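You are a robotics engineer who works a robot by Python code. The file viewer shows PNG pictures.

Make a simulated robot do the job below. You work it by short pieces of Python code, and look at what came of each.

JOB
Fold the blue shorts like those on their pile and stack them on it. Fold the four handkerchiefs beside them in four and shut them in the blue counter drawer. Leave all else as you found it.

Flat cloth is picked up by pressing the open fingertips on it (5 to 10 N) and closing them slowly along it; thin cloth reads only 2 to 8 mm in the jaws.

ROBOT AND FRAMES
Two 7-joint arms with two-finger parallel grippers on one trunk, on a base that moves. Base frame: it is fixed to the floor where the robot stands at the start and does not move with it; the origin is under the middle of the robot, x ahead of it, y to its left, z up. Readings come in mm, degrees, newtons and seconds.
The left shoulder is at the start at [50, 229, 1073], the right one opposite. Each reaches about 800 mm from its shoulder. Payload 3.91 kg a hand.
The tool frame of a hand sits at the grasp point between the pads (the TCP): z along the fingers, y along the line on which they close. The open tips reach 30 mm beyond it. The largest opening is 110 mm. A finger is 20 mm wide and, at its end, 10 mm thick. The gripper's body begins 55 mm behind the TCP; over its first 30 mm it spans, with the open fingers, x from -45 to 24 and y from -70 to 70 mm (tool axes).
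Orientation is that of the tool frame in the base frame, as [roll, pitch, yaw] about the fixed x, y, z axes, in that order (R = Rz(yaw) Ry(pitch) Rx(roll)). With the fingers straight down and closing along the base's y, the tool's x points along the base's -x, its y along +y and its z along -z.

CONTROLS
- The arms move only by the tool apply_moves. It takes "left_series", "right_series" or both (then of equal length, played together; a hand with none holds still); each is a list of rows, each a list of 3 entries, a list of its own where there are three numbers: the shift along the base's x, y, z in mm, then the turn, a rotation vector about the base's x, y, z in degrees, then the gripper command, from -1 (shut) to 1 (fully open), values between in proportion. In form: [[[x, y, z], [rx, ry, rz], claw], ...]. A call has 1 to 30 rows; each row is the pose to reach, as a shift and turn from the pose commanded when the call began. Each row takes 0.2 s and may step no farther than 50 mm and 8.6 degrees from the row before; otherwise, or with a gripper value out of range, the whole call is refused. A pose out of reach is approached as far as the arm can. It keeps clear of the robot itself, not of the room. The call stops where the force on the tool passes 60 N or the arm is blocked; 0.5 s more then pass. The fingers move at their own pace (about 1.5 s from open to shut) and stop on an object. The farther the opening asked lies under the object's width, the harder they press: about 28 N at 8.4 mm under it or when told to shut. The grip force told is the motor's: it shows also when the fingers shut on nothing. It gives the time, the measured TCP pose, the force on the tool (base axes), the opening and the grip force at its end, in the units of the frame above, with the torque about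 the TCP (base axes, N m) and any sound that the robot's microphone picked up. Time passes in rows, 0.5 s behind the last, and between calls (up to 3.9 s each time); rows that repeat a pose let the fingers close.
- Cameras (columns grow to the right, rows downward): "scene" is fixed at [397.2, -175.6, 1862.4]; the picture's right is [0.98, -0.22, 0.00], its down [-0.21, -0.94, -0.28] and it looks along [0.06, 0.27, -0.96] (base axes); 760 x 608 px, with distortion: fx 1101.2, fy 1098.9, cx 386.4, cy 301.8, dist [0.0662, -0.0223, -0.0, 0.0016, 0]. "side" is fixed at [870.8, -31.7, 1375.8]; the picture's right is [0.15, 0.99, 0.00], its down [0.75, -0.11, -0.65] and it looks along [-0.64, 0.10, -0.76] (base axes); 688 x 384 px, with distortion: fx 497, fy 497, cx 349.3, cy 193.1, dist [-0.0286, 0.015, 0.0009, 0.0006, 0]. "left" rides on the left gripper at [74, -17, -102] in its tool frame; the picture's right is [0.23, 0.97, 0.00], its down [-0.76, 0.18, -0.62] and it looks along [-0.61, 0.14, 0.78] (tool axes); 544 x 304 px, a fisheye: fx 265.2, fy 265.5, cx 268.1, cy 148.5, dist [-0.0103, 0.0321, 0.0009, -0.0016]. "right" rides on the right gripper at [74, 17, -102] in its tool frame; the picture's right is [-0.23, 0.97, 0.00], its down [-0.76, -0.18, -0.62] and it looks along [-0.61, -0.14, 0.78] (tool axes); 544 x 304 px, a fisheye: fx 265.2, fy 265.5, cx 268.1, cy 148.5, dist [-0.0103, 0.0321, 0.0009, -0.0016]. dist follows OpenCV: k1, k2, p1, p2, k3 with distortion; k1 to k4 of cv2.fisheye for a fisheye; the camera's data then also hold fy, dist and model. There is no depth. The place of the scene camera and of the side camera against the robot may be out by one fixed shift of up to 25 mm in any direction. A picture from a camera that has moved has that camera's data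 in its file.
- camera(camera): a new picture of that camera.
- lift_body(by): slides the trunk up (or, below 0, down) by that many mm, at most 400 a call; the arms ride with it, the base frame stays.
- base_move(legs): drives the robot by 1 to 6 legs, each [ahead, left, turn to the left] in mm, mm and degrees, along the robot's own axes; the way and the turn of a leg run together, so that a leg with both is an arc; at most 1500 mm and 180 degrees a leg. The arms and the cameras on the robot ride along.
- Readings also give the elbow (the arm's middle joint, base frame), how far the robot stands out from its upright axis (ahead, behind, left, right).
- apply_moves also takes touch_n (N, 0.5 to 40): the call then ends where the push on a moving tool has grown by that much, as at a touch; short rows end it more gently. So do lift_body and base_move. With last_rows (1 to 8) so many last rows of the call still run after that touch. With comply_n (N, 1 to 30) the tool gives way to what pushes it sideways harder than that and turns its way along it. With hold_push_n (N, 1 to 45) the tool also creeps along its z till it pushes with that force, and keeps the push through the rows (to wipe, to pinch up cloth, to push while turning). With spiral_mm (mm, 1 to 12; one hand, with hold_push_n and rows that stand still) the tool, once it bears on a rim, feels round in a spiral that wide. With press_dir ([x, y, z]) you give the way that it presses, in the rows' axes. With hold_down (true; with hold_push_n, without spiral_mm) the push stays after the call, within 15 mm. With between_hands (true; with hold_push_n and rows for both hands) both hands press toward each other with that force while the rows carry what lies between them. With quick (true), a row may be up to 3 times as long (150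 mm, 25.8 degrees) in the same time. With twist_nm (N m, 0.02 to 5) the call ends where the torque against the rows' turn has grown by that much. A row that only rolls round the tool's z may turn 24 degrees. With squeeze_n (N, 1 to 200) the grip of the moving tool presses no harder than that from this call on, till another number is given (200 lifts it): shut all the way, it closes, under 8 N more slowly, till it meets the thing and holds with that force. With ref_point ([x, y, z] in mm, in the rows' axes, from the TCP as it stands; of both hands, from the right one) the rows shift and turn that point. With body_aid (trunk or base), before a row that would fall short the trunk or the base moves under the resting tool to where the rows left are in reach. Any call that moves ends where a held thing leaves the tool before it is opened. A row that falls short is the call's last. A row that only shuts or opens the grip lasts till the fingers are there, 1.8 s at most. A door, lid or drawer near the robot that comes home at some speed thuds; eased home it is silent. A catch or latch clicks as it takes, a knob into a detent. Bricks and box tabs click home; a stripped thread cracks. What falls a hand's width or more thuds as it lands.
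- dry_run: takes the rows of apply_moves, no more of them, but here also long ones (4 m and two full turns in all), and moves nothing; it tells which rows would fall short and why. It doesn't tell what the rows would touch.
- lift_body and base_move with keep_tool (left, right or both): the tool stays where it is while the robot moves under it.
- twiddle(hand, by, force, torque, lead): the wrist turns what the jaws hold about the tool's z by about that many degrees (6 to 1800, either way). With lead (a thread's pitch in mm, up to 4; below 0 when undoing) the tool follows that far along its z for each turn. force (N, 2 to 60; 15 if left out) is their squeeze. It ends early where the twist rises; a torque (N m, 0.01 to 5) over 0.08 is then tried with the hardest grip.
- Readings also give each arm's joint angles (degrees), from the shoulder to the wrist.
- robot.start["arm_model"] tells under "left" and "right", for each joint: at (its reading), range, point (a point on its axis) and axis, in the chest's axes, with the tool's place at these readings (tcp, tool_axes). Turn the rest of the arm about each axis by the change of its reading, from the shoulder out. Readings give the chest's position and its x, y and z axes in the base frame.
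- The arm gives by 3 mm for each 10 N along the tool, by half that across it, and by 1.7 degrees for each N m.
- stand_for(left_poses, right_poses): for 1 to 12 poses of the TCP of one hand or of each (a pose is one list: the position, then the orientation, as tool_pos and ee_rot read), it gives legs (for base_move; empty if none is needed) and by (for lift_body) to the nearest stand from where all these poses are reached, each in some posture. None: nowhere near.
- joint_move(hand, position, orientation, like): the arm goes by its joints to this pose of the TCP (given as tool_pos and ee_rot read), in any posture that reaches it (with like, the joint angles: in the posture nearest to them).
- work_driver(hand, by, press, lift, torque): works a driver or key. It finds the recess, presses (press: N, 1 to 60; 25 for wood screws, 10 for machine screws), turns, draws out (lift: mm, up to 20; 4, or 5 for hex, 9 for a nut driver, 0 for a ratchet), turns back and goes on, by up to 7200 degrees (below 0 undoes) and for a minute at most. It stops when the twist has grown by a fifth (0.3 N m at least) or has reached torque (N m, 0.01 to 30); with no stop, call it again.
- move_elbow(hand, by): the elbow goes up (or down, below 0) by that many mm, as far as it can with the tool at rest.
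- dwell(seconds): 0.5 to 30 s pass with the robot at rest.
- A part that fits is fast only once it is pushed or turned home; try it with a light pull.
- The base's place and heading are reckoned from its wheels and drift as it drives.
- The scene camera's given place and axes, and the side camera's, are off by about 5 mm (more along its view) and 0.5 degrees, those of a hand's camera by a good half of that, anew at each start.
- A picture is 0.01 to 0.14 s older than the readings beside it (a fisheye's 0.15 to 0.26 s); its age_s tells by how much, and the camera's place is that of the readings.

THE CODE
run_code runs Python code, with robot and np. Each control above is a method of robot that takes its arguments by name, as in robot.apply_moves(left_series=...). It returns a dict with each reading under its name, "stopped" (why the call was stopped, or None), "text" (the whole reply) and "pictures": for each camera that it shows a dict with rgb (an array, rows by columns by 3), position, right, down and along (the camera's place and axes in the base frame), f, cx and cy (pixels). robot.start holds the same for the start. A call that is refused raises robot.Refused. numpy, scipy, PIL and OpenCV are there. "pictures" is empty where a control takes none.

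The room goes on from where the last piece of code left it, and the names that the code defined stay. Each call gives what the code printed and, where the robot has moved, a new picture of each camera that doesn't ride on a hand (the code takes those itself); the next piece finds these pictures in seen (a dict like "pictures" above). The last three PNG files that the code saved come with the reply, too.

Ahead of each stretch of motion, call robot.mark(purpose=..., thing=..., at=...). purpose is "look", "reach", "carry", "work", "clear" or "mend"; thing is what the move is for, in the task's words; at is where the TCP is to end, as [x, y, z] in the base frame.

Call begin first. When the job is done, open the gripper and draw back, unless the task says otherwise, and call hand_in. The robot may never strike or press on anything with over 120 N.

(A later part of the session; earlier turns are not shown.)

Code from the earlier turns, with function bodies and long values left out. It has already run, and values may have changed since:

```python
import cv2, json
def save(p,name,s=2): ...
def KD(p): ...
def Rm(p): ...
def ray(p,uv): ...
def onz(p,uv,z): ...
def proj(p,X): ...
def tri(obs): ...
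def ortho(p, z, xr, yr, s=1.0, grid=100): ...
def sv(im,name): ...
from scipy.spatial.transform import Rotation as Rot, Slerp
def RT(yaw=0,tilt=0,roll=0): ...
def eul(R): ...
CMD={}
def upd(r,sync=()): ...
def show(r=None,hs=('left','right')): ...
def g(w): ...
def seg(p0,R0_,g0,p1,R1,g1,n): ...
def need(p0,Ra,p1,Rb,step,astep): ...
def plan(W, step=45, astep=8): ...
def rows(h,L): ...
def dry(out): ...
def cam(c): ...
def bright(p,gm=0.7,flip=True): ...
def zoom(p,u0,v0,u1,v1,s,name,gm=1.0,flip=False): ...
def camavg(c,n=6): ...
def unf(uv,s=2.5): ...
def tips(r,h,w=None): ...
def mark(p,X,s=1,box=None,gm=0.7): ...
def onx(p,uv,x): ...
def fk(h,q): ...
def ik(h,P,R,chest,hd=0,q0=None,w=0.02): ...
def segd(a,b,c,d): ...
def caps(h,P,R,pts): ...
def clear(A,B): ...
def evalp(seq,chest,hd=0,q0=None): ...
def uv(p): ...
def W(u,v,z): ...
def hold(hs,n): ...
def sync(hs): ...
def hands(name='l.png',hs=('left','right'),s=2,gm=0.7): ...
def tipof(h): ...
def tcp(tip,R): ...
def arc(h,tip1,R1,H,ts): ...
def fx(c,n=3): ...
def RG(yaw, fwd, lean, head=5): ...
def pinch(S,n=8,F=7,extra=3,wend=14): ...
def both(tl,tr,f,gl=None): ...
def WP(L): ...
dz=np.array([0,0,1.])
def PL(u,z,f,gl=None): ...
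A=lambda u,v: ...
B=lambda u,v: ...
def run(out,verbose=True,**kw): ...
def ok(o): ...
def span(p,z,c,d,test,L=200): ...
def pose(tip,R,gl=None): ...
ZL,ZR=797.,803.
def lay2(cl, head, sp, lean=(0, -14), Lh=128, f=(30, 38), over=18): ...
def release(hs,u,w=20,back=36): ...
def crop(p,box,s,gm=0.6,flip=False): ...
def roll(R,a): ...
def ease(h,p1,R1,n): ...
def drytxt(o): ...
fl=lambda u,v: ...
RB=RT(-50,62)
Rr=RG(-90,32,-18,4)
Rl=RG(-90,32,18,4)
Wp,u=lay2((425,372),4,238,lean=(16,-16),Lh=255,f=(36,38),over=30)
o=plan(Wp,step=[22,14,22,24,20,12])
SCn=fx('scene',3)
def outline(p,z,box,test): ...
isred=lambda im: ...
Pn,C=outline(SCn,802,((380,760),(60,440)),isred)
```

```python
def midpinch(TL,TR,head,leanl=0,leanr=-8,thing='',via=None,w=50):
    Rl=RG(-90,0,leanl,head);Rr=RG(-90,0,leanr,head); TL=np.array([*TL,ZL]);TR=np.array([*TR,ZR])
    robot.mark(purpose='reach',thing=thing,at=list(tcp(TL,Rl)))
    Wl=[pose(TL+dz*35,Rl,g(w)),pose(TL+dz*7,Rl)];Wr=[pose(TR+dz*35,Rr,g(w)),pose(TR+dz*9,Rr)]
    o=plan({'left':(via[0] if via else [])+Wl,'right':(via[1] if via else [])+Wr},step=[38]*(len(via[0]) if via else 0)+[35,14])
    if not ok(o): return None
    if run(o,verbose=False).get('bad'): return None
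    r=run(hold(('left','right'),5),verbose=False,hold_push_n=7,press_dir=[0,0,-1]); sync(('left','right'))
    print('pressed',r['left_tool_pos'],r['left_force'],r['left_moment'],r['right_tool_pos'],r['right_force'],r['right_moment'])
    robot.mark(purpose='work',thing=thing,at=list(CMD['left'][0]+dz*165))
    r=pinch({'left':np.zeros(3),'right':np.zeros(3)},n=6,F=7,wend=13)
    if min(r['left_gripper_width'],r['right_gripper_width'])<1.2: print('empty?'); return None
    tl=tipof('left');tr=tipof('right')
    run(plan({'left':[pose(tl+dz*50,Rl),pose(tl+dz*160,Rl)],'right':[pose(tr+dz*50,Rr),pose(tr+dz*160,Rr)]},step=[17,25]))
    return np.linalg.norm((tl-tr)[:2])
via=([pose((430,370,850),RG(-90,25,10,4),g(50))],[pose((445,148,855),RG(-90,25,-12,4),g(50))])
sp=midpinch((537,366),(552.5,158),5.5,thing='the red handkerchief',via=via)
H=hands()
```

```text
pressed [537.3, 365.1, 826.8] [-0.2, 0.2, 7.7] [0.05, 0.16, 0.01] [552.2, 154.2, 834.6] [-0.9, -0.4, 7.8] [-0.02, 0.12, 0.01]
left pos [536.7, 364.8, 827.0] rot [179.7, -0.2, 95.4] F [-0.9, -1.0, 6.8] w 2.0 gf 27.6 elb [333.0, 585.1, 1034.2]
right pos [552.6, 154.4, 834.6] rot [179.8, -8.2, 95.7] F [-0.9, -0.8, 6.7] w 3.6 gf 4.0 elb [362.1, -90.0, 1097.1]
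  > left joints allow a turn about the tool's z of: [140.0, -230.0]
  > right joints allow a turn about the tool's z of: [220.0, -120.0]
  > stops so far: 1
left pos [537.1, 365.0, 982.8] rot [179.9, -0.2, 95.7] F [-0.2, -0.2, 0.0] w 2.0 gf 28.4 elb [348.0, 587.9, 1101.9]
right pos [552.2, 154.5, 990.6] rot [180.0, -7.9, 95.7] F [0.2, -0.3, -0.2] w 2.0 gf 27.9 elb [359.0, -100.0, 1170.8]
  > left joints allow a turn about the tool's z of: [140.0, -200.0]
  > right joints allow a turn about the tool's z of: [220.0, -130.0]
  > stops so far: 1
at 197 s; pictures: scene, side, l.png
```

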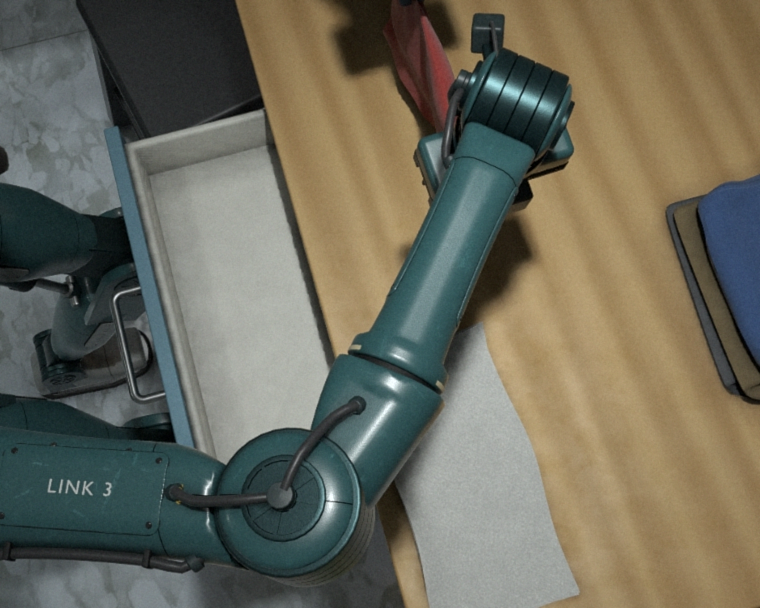

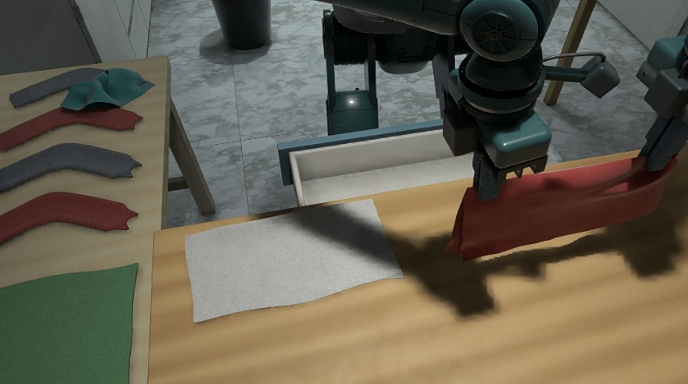

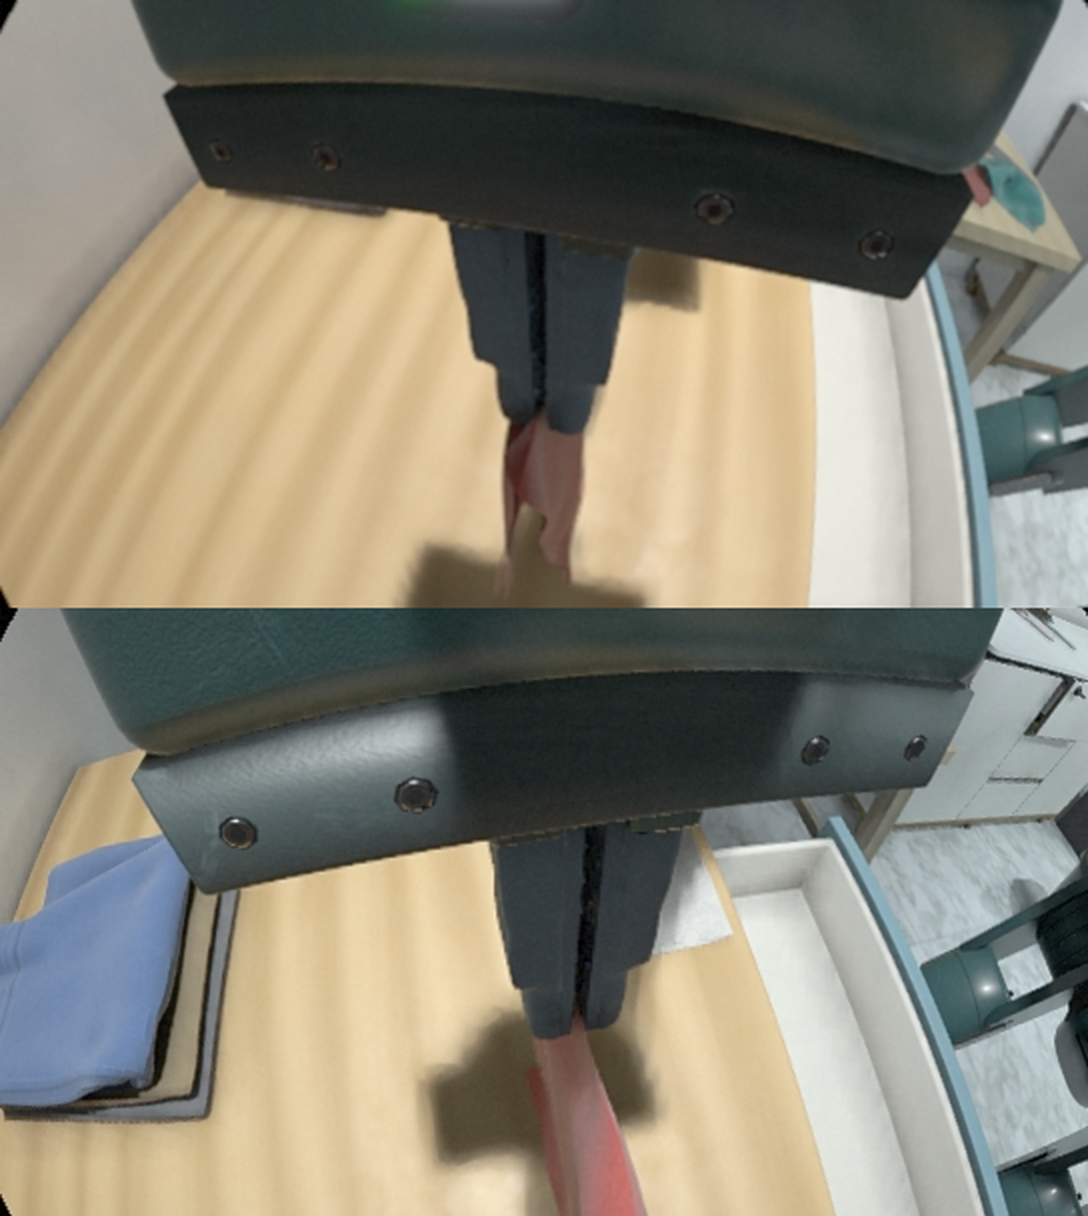

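```python
Wp,u=lay2((420,330),4.5,sp+1,lean=(0,-8),Lh=122,over=32)
o=plan(Wp,step=[25,12,14,16,14,10])
if ok(o):
    robot.mark(purpose='work',thing='the red handkerchief',at=list(o['left'][-1][0]))
    run(o)
    H=hands()
    sv(ortho(fx('scene'),802,(380,620),(40,440),2.5,50),'a.png')
```

```text
left pos [402.2, 328.8, 827.9] rot [141.8, 0.2, 94.3] F [0.4, 0.6, 2.0] w 2.0 gf 28.2 elb [297.1, 620.1, 997.9]
right pos [418.6, 117.1, 833.2] rot [141.9, -6.3, 99.4] F [0.5, -0.8, -0.8] w 2.0 gf 28.0 elb [294.2, -204.1, 1075.1]
  > left joints allow a turn about the tool's z of: [230.0, -220.0]
  > right joints allow a turn about the tool's z of: [200.0, -210.0]
  > stops so far: 1
at 202 s; pictures: scene, side, l.png, a.png
```

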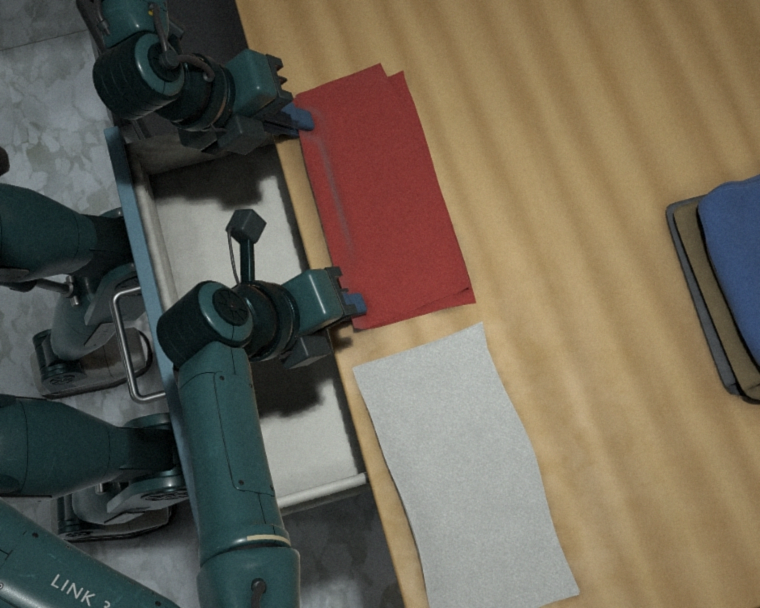

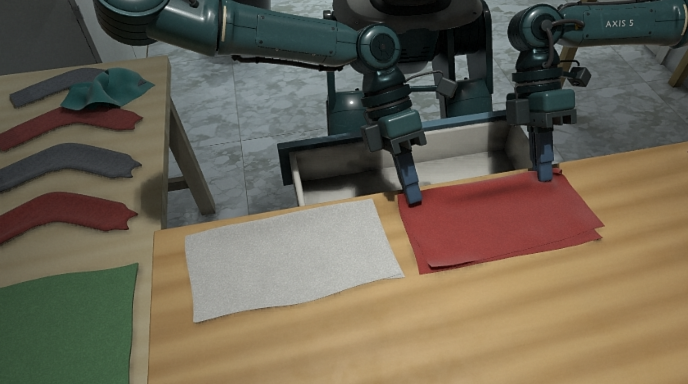

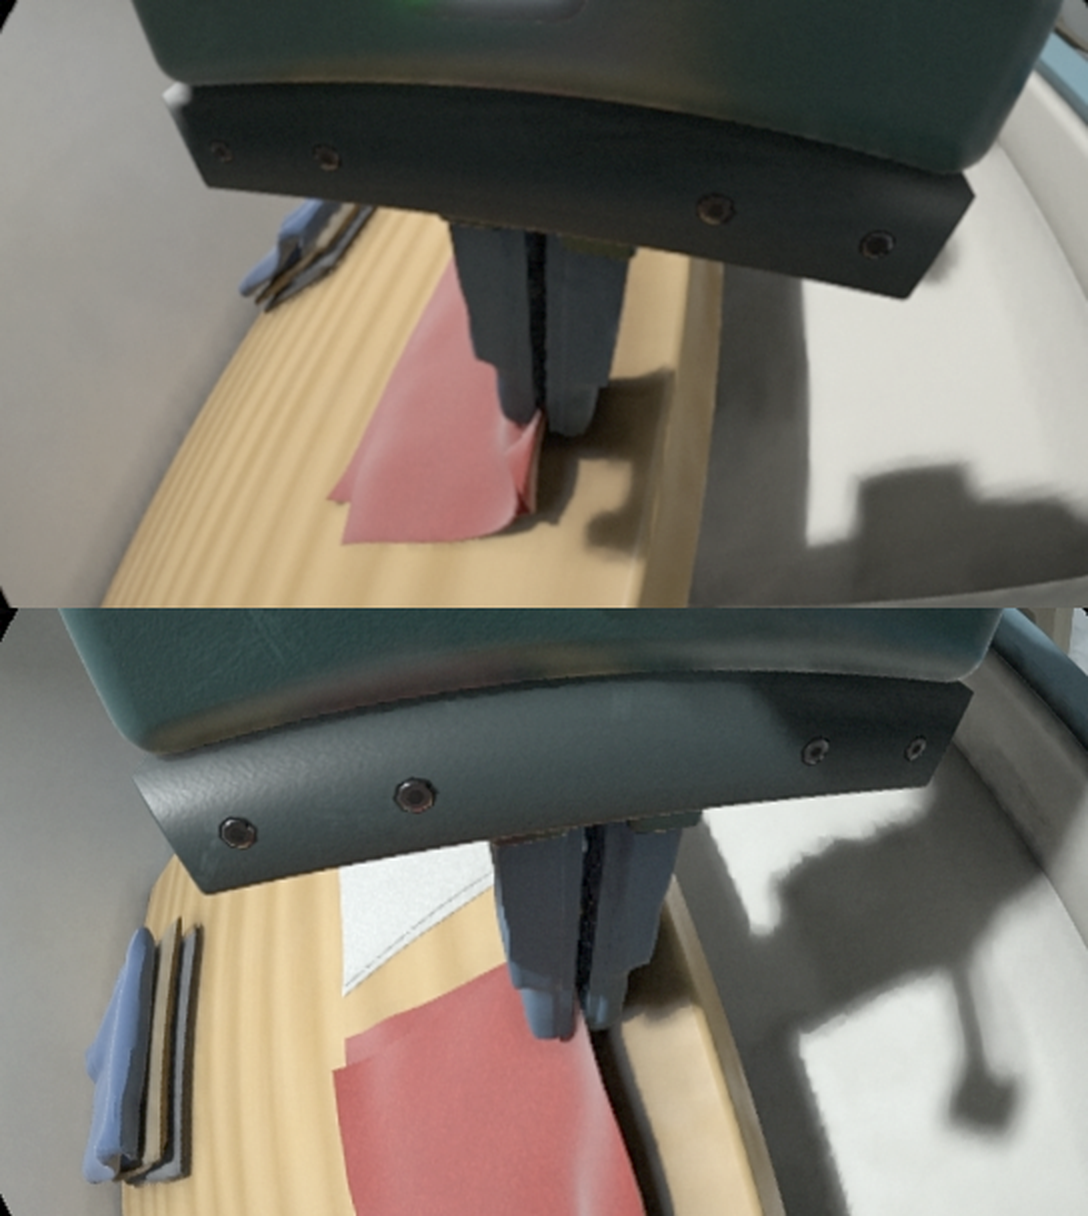

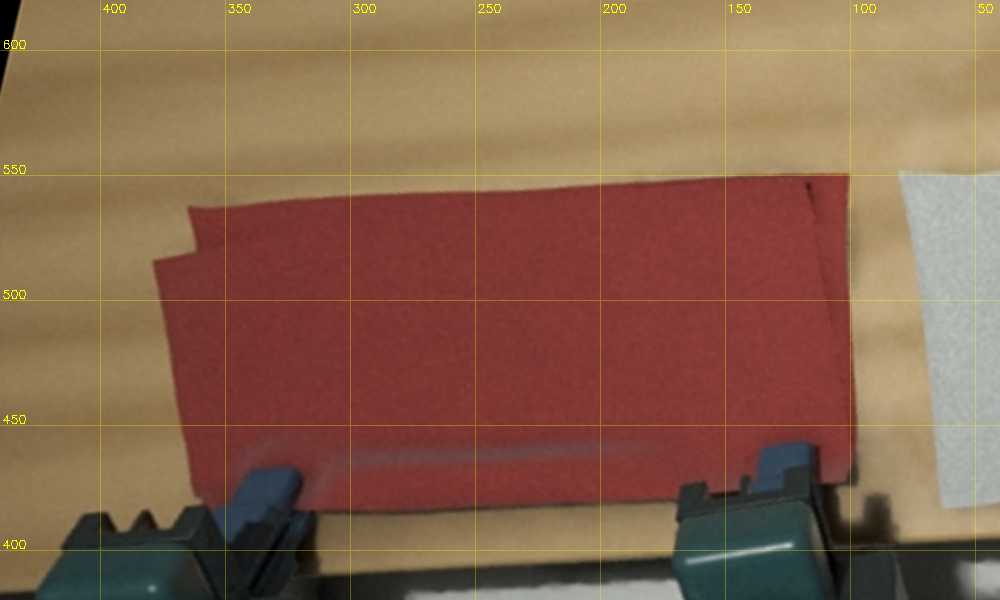

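```python
robot.mark(purpose='clear',thing='the red handkerchief',at=[380,330,850])
run(release(('left','right'),u),verbose=False)
H=hands()
sv((255*(ortho(fx('scene',6),802,(380,620),(40,440),3,50)/255.)**0.7).astype(np.uint8),'a.png')
```

```text
at 204 s; pictures: scene, side, l.png, a.png
```

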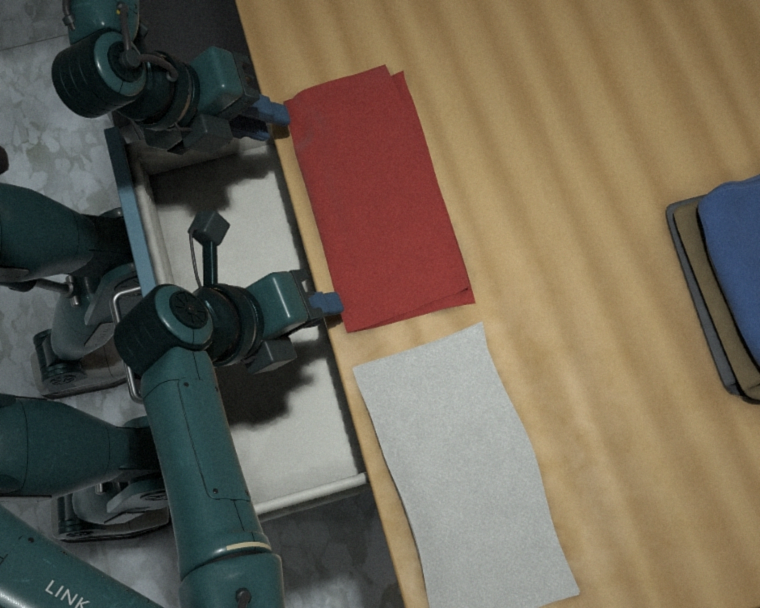

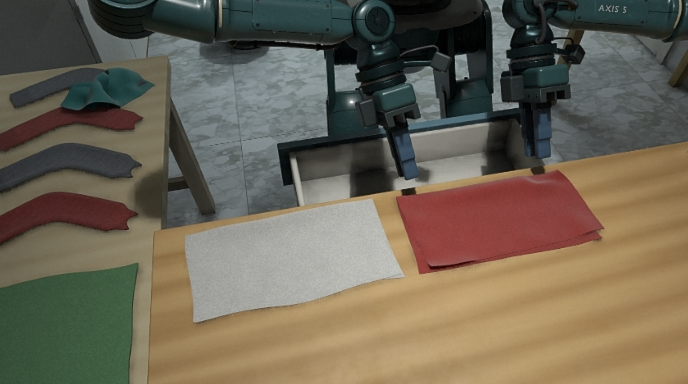

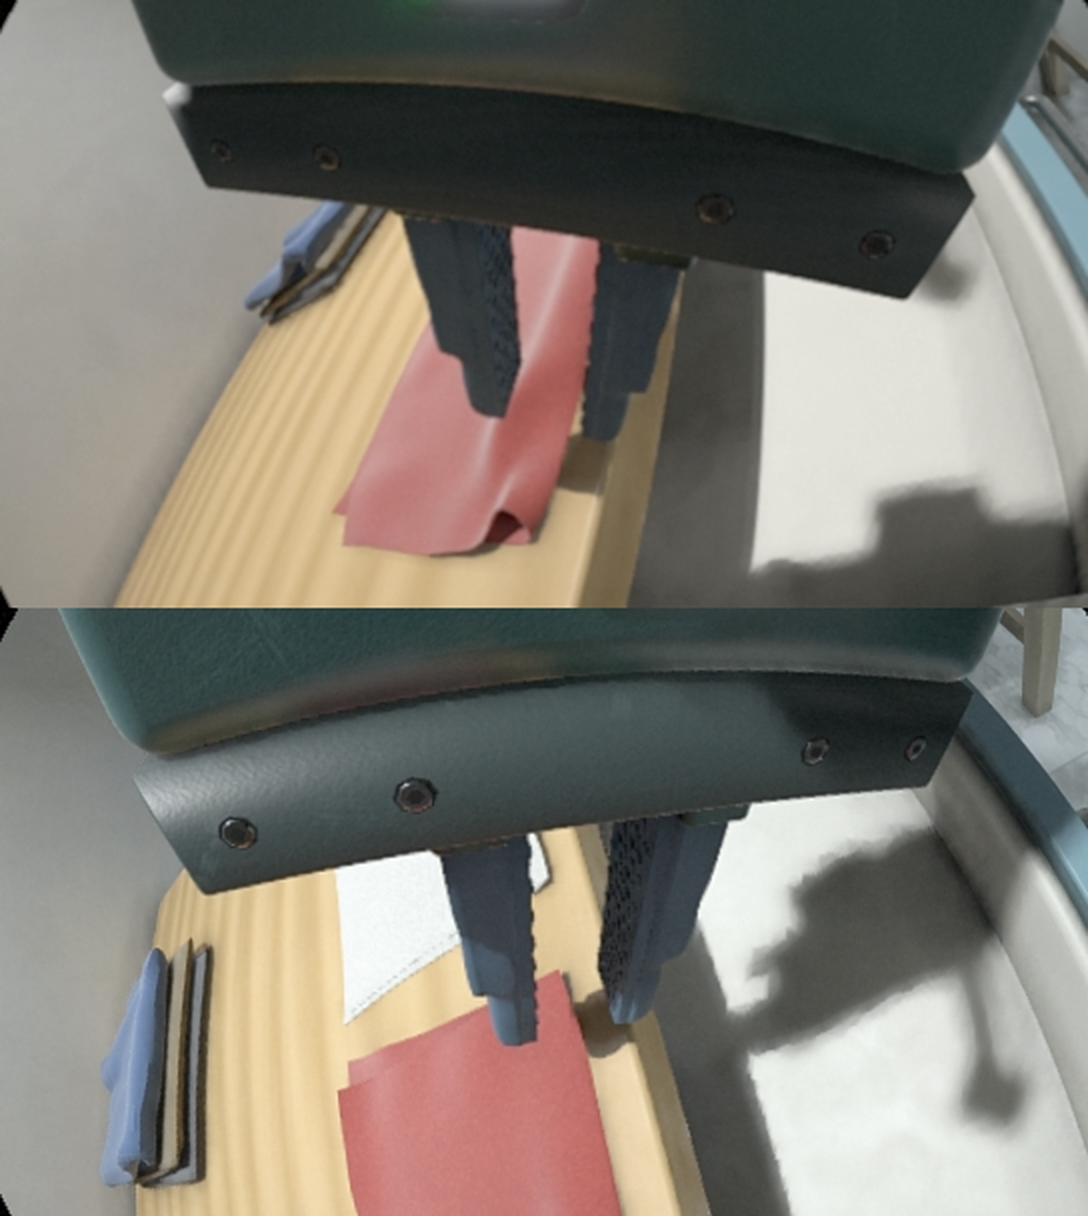

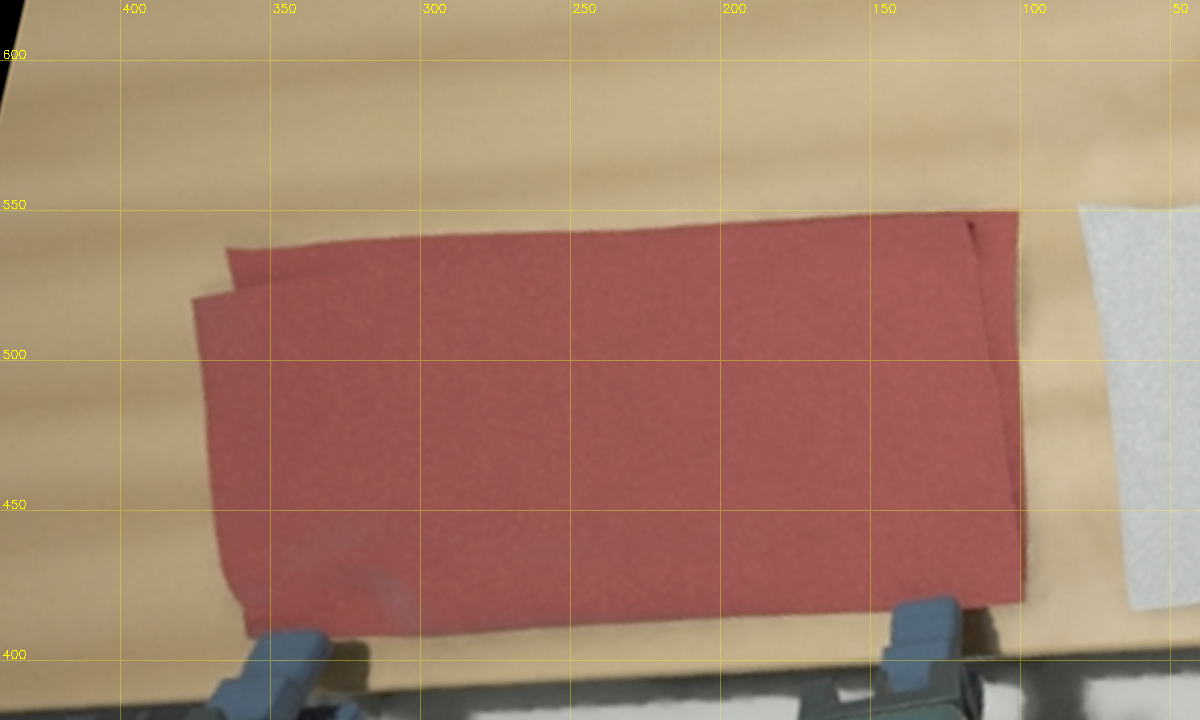

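```python
Rl=CMD['left'][1]
robot.mark(purpose='mend',thing='the red handkerchief',at=[490,355,835])
o=plan({'left':[pose((405,346,ZL+27),Rl,-1.0),pose((420,348,ZL+21),Rl),pose((434,349,ZL+13),Rl),pose((505,355,ZL+13),Rl),pose((515,375,ZL+50),RG(-90,25,0,4),g(40))]},step=[12,8,8,10,25])
if ok(o): run(o)
H=hands(hs=('left',))
sv((255*(ortho(fx('scene',6),802,(380,620),(40,440),3,50)/255.)**0.7).astype(np.uint8),'a.png')
```

```text
left pos [502.4, 374.7, 872.3] rot [155.2, 0.1, 93.8] F [-0.2, -0.1, -0.1] w 40.0 gf 0.2 elb [304.0, 645.8, 1058.9]
  > left joints allow a turn about the tool's z of: [180.0, -250.0]
  > stops so far: 1
at 208 s; pictures: scene, side, l.png, a.png
```

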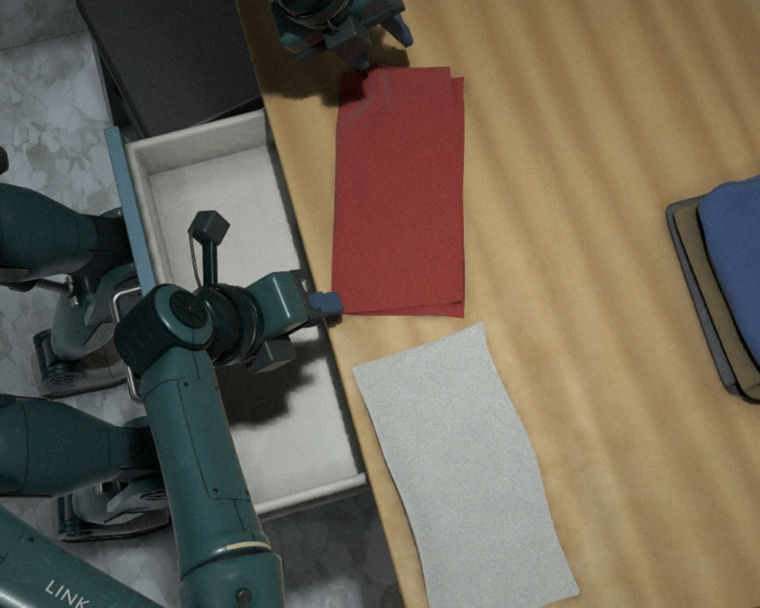

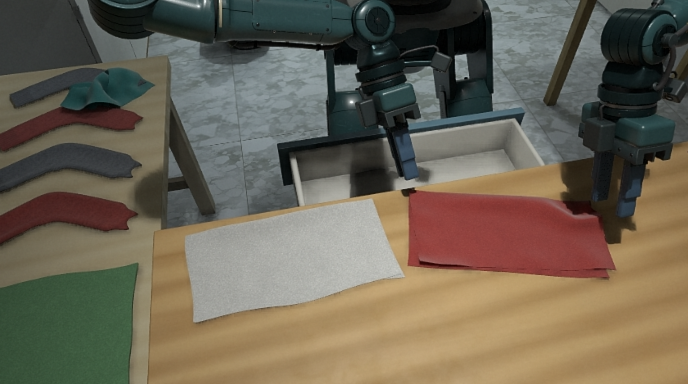

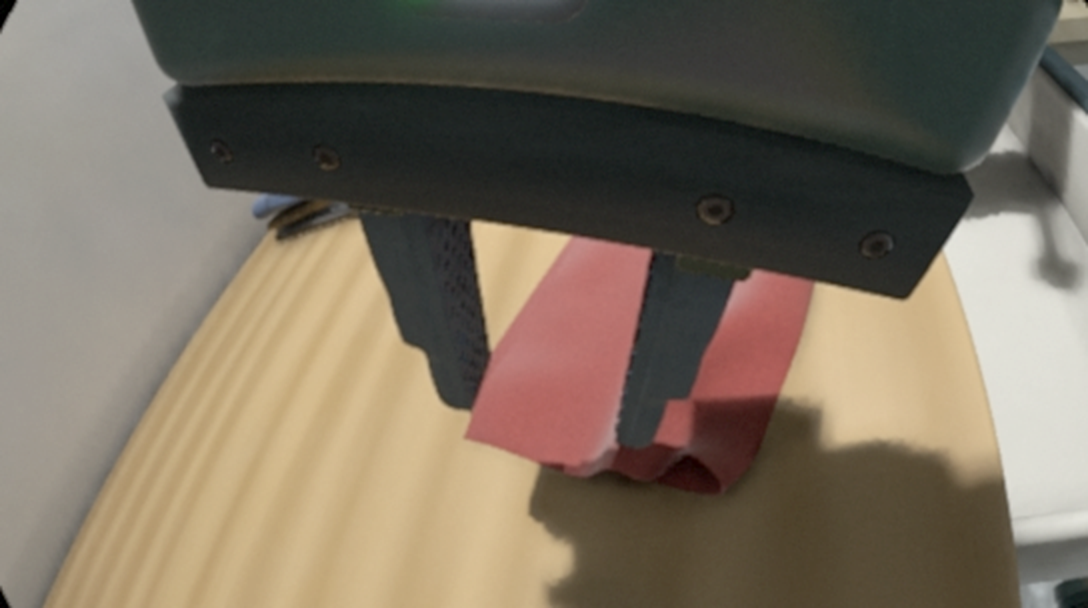

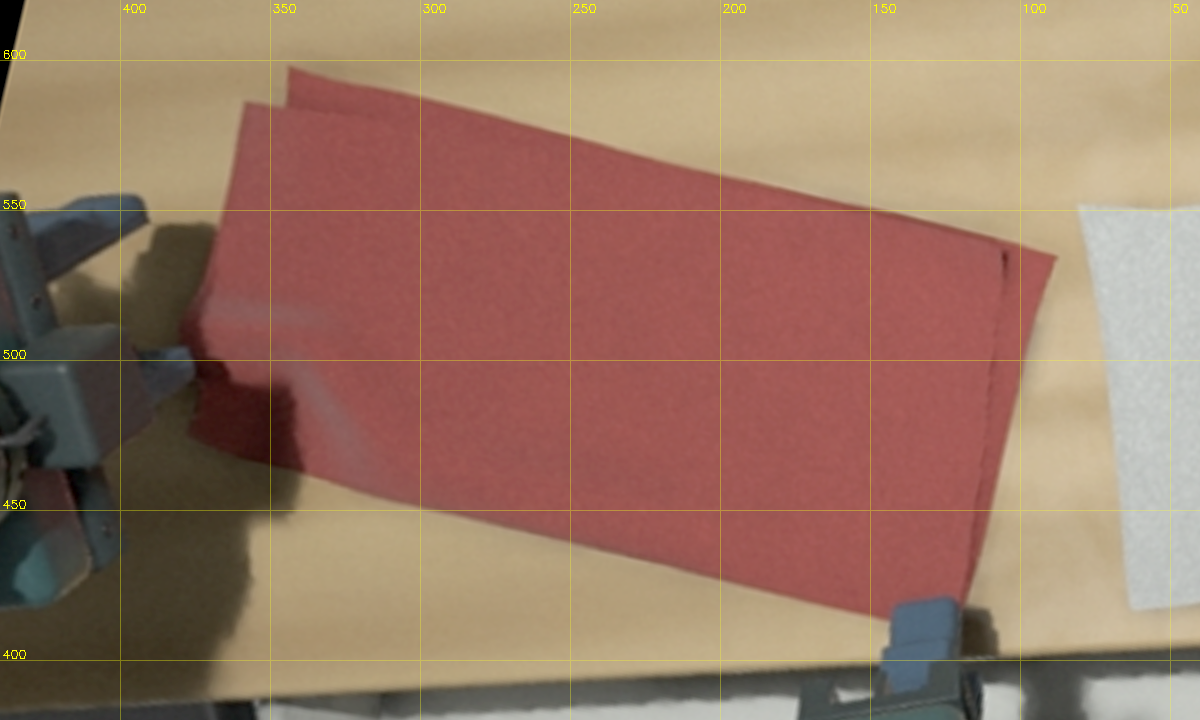

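```python
SCn=fx('scene',3);SDn=fx('side',3)
e=onz(SCn,[(134,150),(168,330),(218,516)],761); print('inner top edge',e, 'floor',onz(SCn,[(149,175)],692))
xi=np.interp(130,e[::-1,1],e[::-1,0]); print(xi)
RH=RG(-90,0,0,3.6)
o=plan({'right':[pose((340,125,830),RG(-90,12,-3,4),-1.0),pose((xi+26,130,790),RH),pose((xi+22,130,742),RH)],
        'left':[pose((540,480,880),RG(-90,10,0,4),g(80)),pose((570,590,880),RG(-90,0,0,4),g(105)),pose((585,612,870),RG(-90,0,0,4),g(105))]},step=[30,25,16])
robot.mark(purpose='reach',thing='the blue counter drawer',at=[xi+22,130,772])
if ok(o):
    r=run(o)
    if not r.get('bad'):
        robot.mark(purpose='work',thing='the blue counter drawer',at=[xi-36,126,772])
        r=robot.base_move(legs=[[-58,-3.6,0]]); upd(r,('left','right')); show(r); print(r['robot x, y, heading'])
H=hands()
```

```text
inner top edge [[241.4 357.1 761. ]
 [243.  152.4 761. ]
 [259.3 -43.2 761. ]] floor [[243.  356.9 692. ]]
244.86666666666667
right pos [266.3, 129.5, 769.3] rot [179.8, 0.1, 93.8] F [0.7, 0.3, 0.0] w 0.0 gf 21.7 elb [322.0, -154.1, 1043.1]
left pos [584.9, 612.5, 897.1] rot [-180.0, -0.1, 94.0] F [-0.2, 0.0, 0.0] w 104.7 gf 0.0 elb [290.1, 671.9, 1095.1]
  > left joints allow a turn about the tool's z of: [100.0, -240.0]
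  > right joints allow a turn about the tool's z of: [200.0, -210.0]
  > stops so far: 1
left pos [524.6, 608.8, 897.8] rot [179.9, -0.2, 94.0] F [-0.5, -0.2, 0.2] w 104.7 gf 0.1 elb [230.1, 668.9, 1095.0]
right pos [206.6, 125.7, 769.5] rot [179.6, 0.2, 93.8] F [1.3, -1.6, -0.1] w 0.0 gf 21.9 elb [262.0, -157.1, 1043.0]
  > stops so far: 1
[-41.3, 226.6, -0.3]
at 214 s; pictures: scene, side, l.png
```

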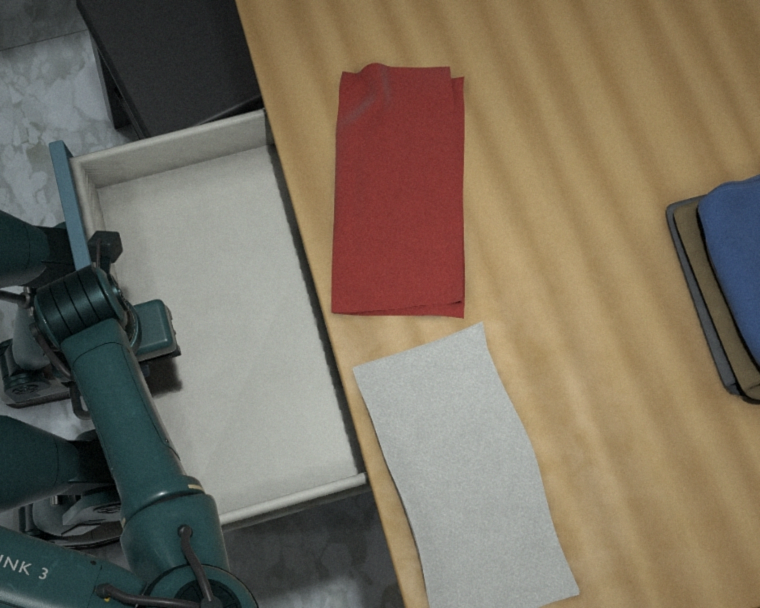

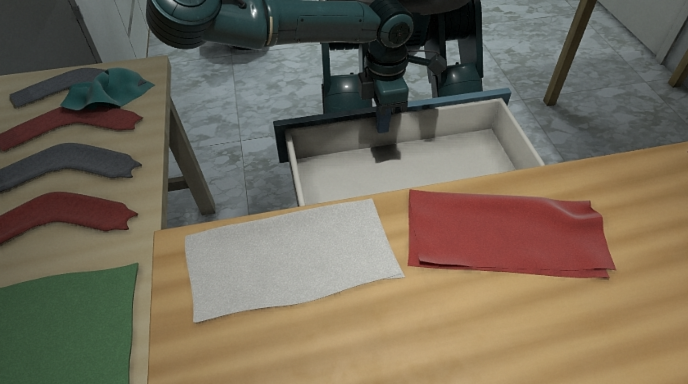

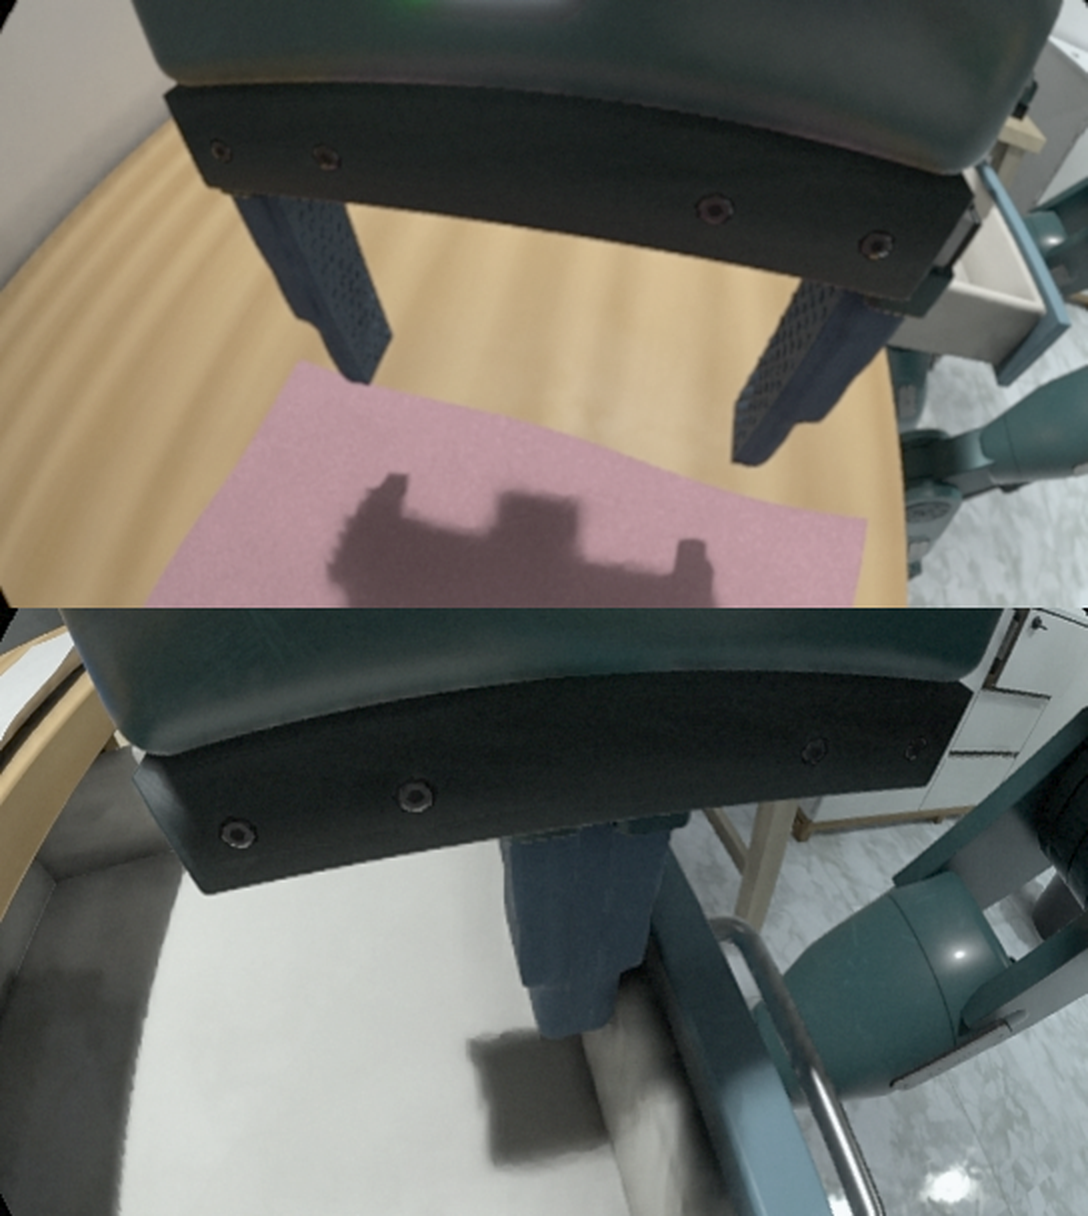

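```python
SCn=fx('scene',4);SDn=fx('side',4)
iswhite=lambda im:(im.max(-1)-im.min(-1)<0.2*im.max(-1))&(im.max(-1)>110)
Pn,C=outline(SDn,802,((412,600),(-232,95)),iswhite); print(C)
print('scene',onz(SCn,[(353,367),(483,323),(580,595)],802))
sv(np.vstack([ortho(SDn,802,(380,620),(-240,120),3,50),ortho(SCn,802,(380,620),(-240,120),3,50)]),'a.png')
print('drawer floor',tri([(SCn,(96,189)),(SDn,(493,129))]), onz(SCn,[(80,163),(262,117),(360,477)],757))
```

```text
{'FL': array([551.,  81.]), 'FR': array([ 573., -186.]), 'NL': array([417.,  63.]), 'NR': array([ 443., -202.])}
scene [[ 418.    63.3  802. ]
 [ 552.4   78.4  802. ]
 [ 575.  -191.1  802. ]]
drawer floor (array([181.7, 356.1, 688. ]), [1.1, 1.1]) [[182.4 356.6 757. ]
 [382.  367.2 757. ]
 [402.  -36.6 757. ]]
at 214 s; pictures: a.png
```

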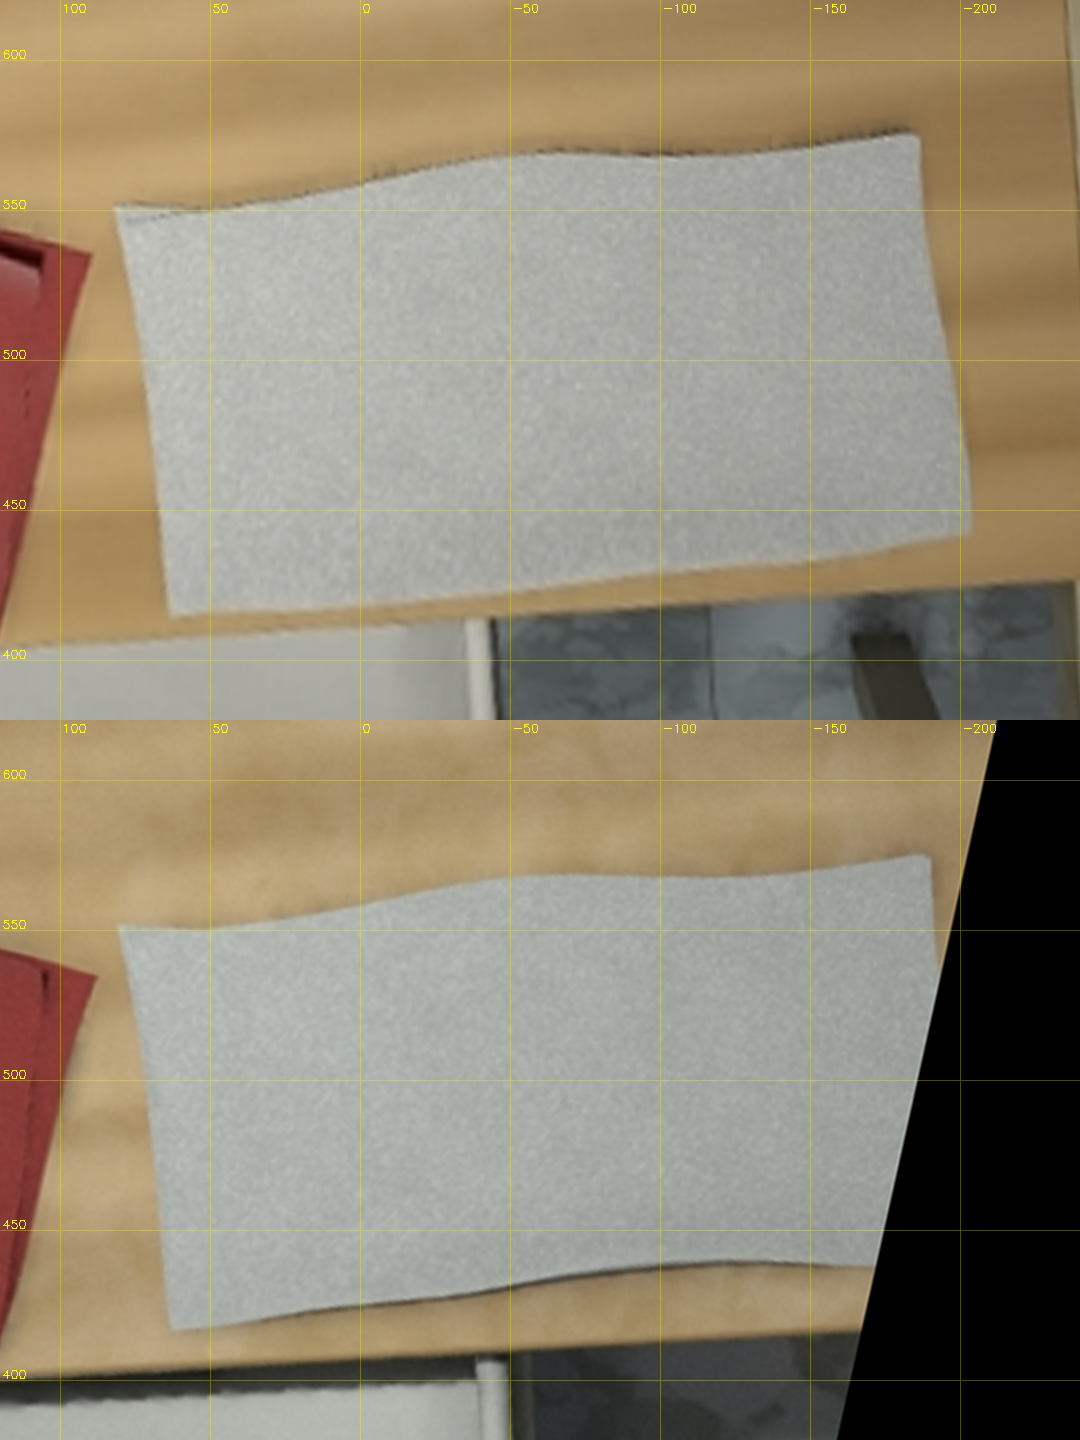

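```python
def fold2pick(h,c,head,via,thing,w=62):
    Z=ZL if h=='left' else ZR; R=RT(head,0); T=np.array([c[0],c[1],Z])
    robot.mark(purpose='reach',thing=thing,at=list(tcp(T,R)))
    o=plan({h:via+[pose(T+dz*35,R,g(w)),pose(T+dz*10,R)]},step=[35]*len(via)+[40,14])
    if not ok(o): return False
    if run(o,verbose=False).get('bad'): return False
    r=run(hold((h,),5),verbose=False,hold_push_n=7,press_dir=[0,0,-1]); sync((h,))
    print('pressed',r[h+'_tool_pos'],r[h+'_force'],r[h+'_moment'])
    return True
def fold2lift(h,thing):
    robot.mark(purpose='work',thing=thing,at=list(CMD[h][0]+dz*150))
    r=pinch({h:np.zeros(3)},n=8,F=7,wend=14)
    if r[h+'_gripper_width']<1.2: print('empty?'); return False
    t=tipof(h); R=CMD[h][1]
    run(plan({h:[pose(t+dz*50,R),pose(t+dz*150,R)]},step=[14,22])); return True
via=[pose((222,125,748),RH),pose((240,115,815),RG(-85,0,0,3.6),g(20)),pose((380,20,860),RT(-35,0),g(62))]
if fold2pick('right',(498,-63),6,via,'the white handkerchief'):
    H=hands(hs=('right',))
    sv(ortho(H['right'],804,(400,600),(-230,110),3,50),'a.png')
```

```text
pressed [498.6, -63.9, 833.9] [-0.6, -1.2, 7.9] [0.0, -0.04, 0.0]
at 220 s; pictures: scene, side, l.png, a.png
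```

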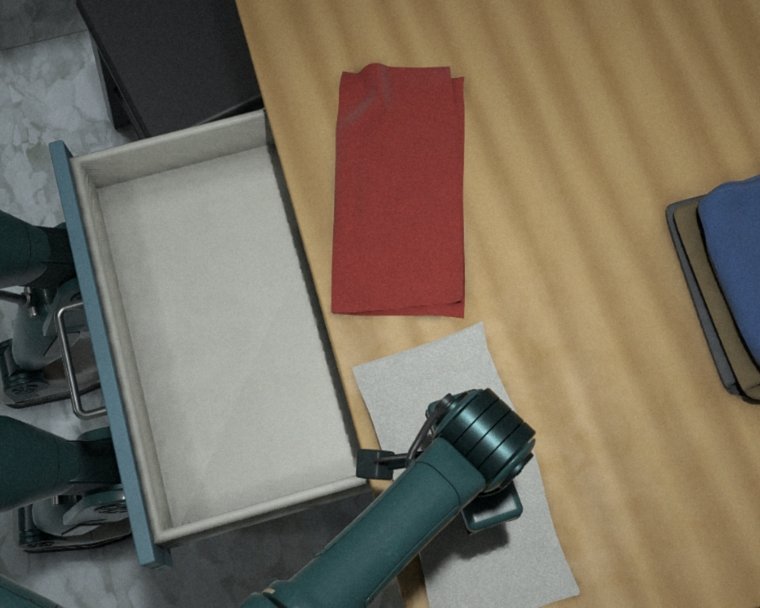

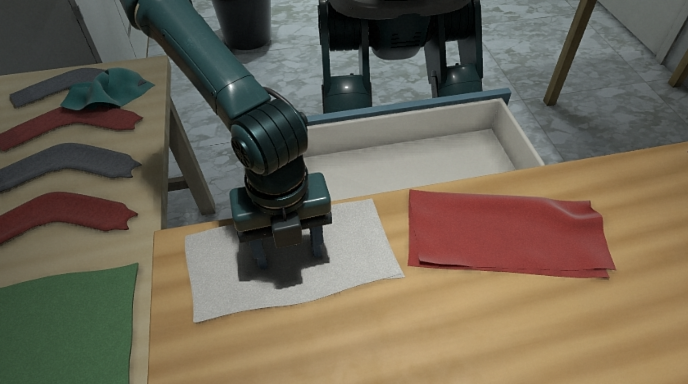

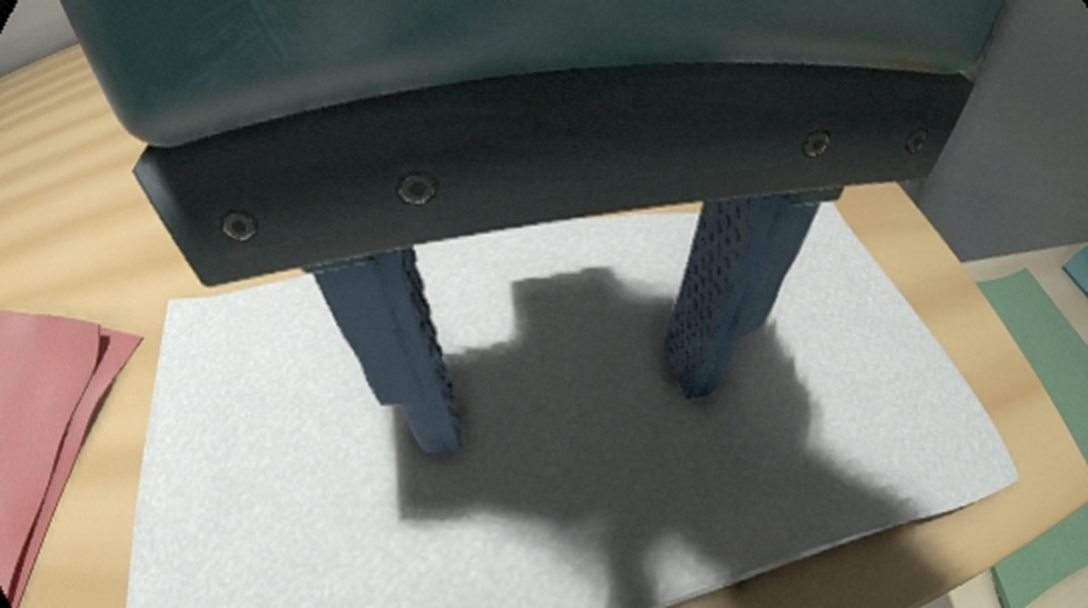

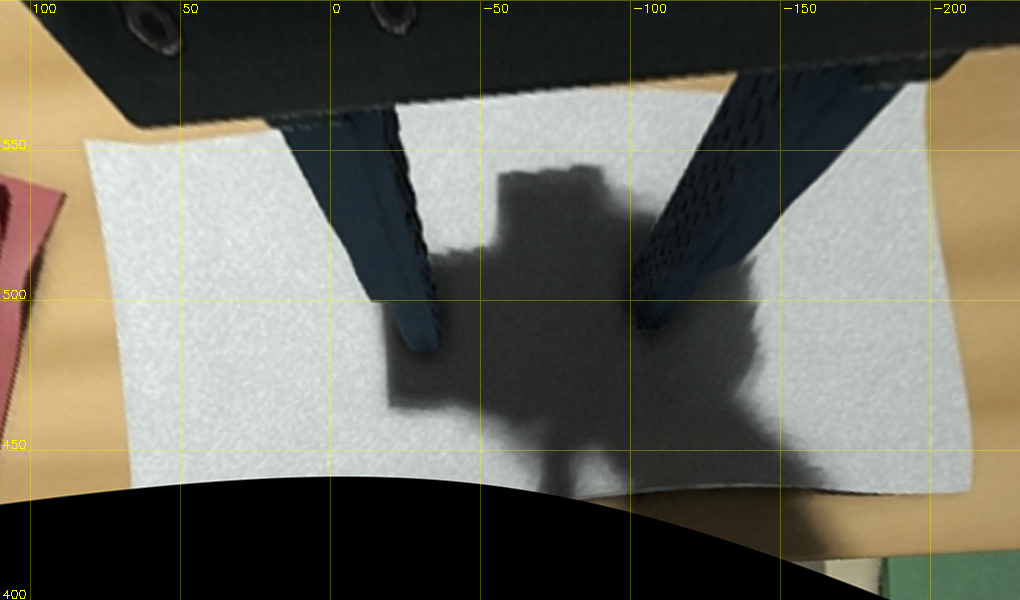

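```python
fold2lift('right','the white handkerchief')
H=hands(hs=('right',))
SDn=fx('side',1); sv(crop(SDn,(170,100,400,330),4,0.8),'a.png')
```

```text
right pos [499.3, -62.2, 834.2] rot [179.8, 0.2, -173.8] F [-0.6, 0.1, 8.8] w 5.9 gf 4.1 elb [245.9, -201.1, 1110.0]
  > right joints allow a turn about the tool's z of: [320.0, -10.0]
  > stops so far: 1
right pos [497.9, -63.9, 979.9] rot [179.8, -0.1, -173.8] F [0.0, -0.3, -0.2] w 2.8 gf 27.6 elb [234.9, -211.0, 1170.9]
  > right joints allow a turn about the tool's z of: [330.0, -20.0]
  > stops so far: 1
at 231 s; pictures: scene, side, l.png, a.png
```

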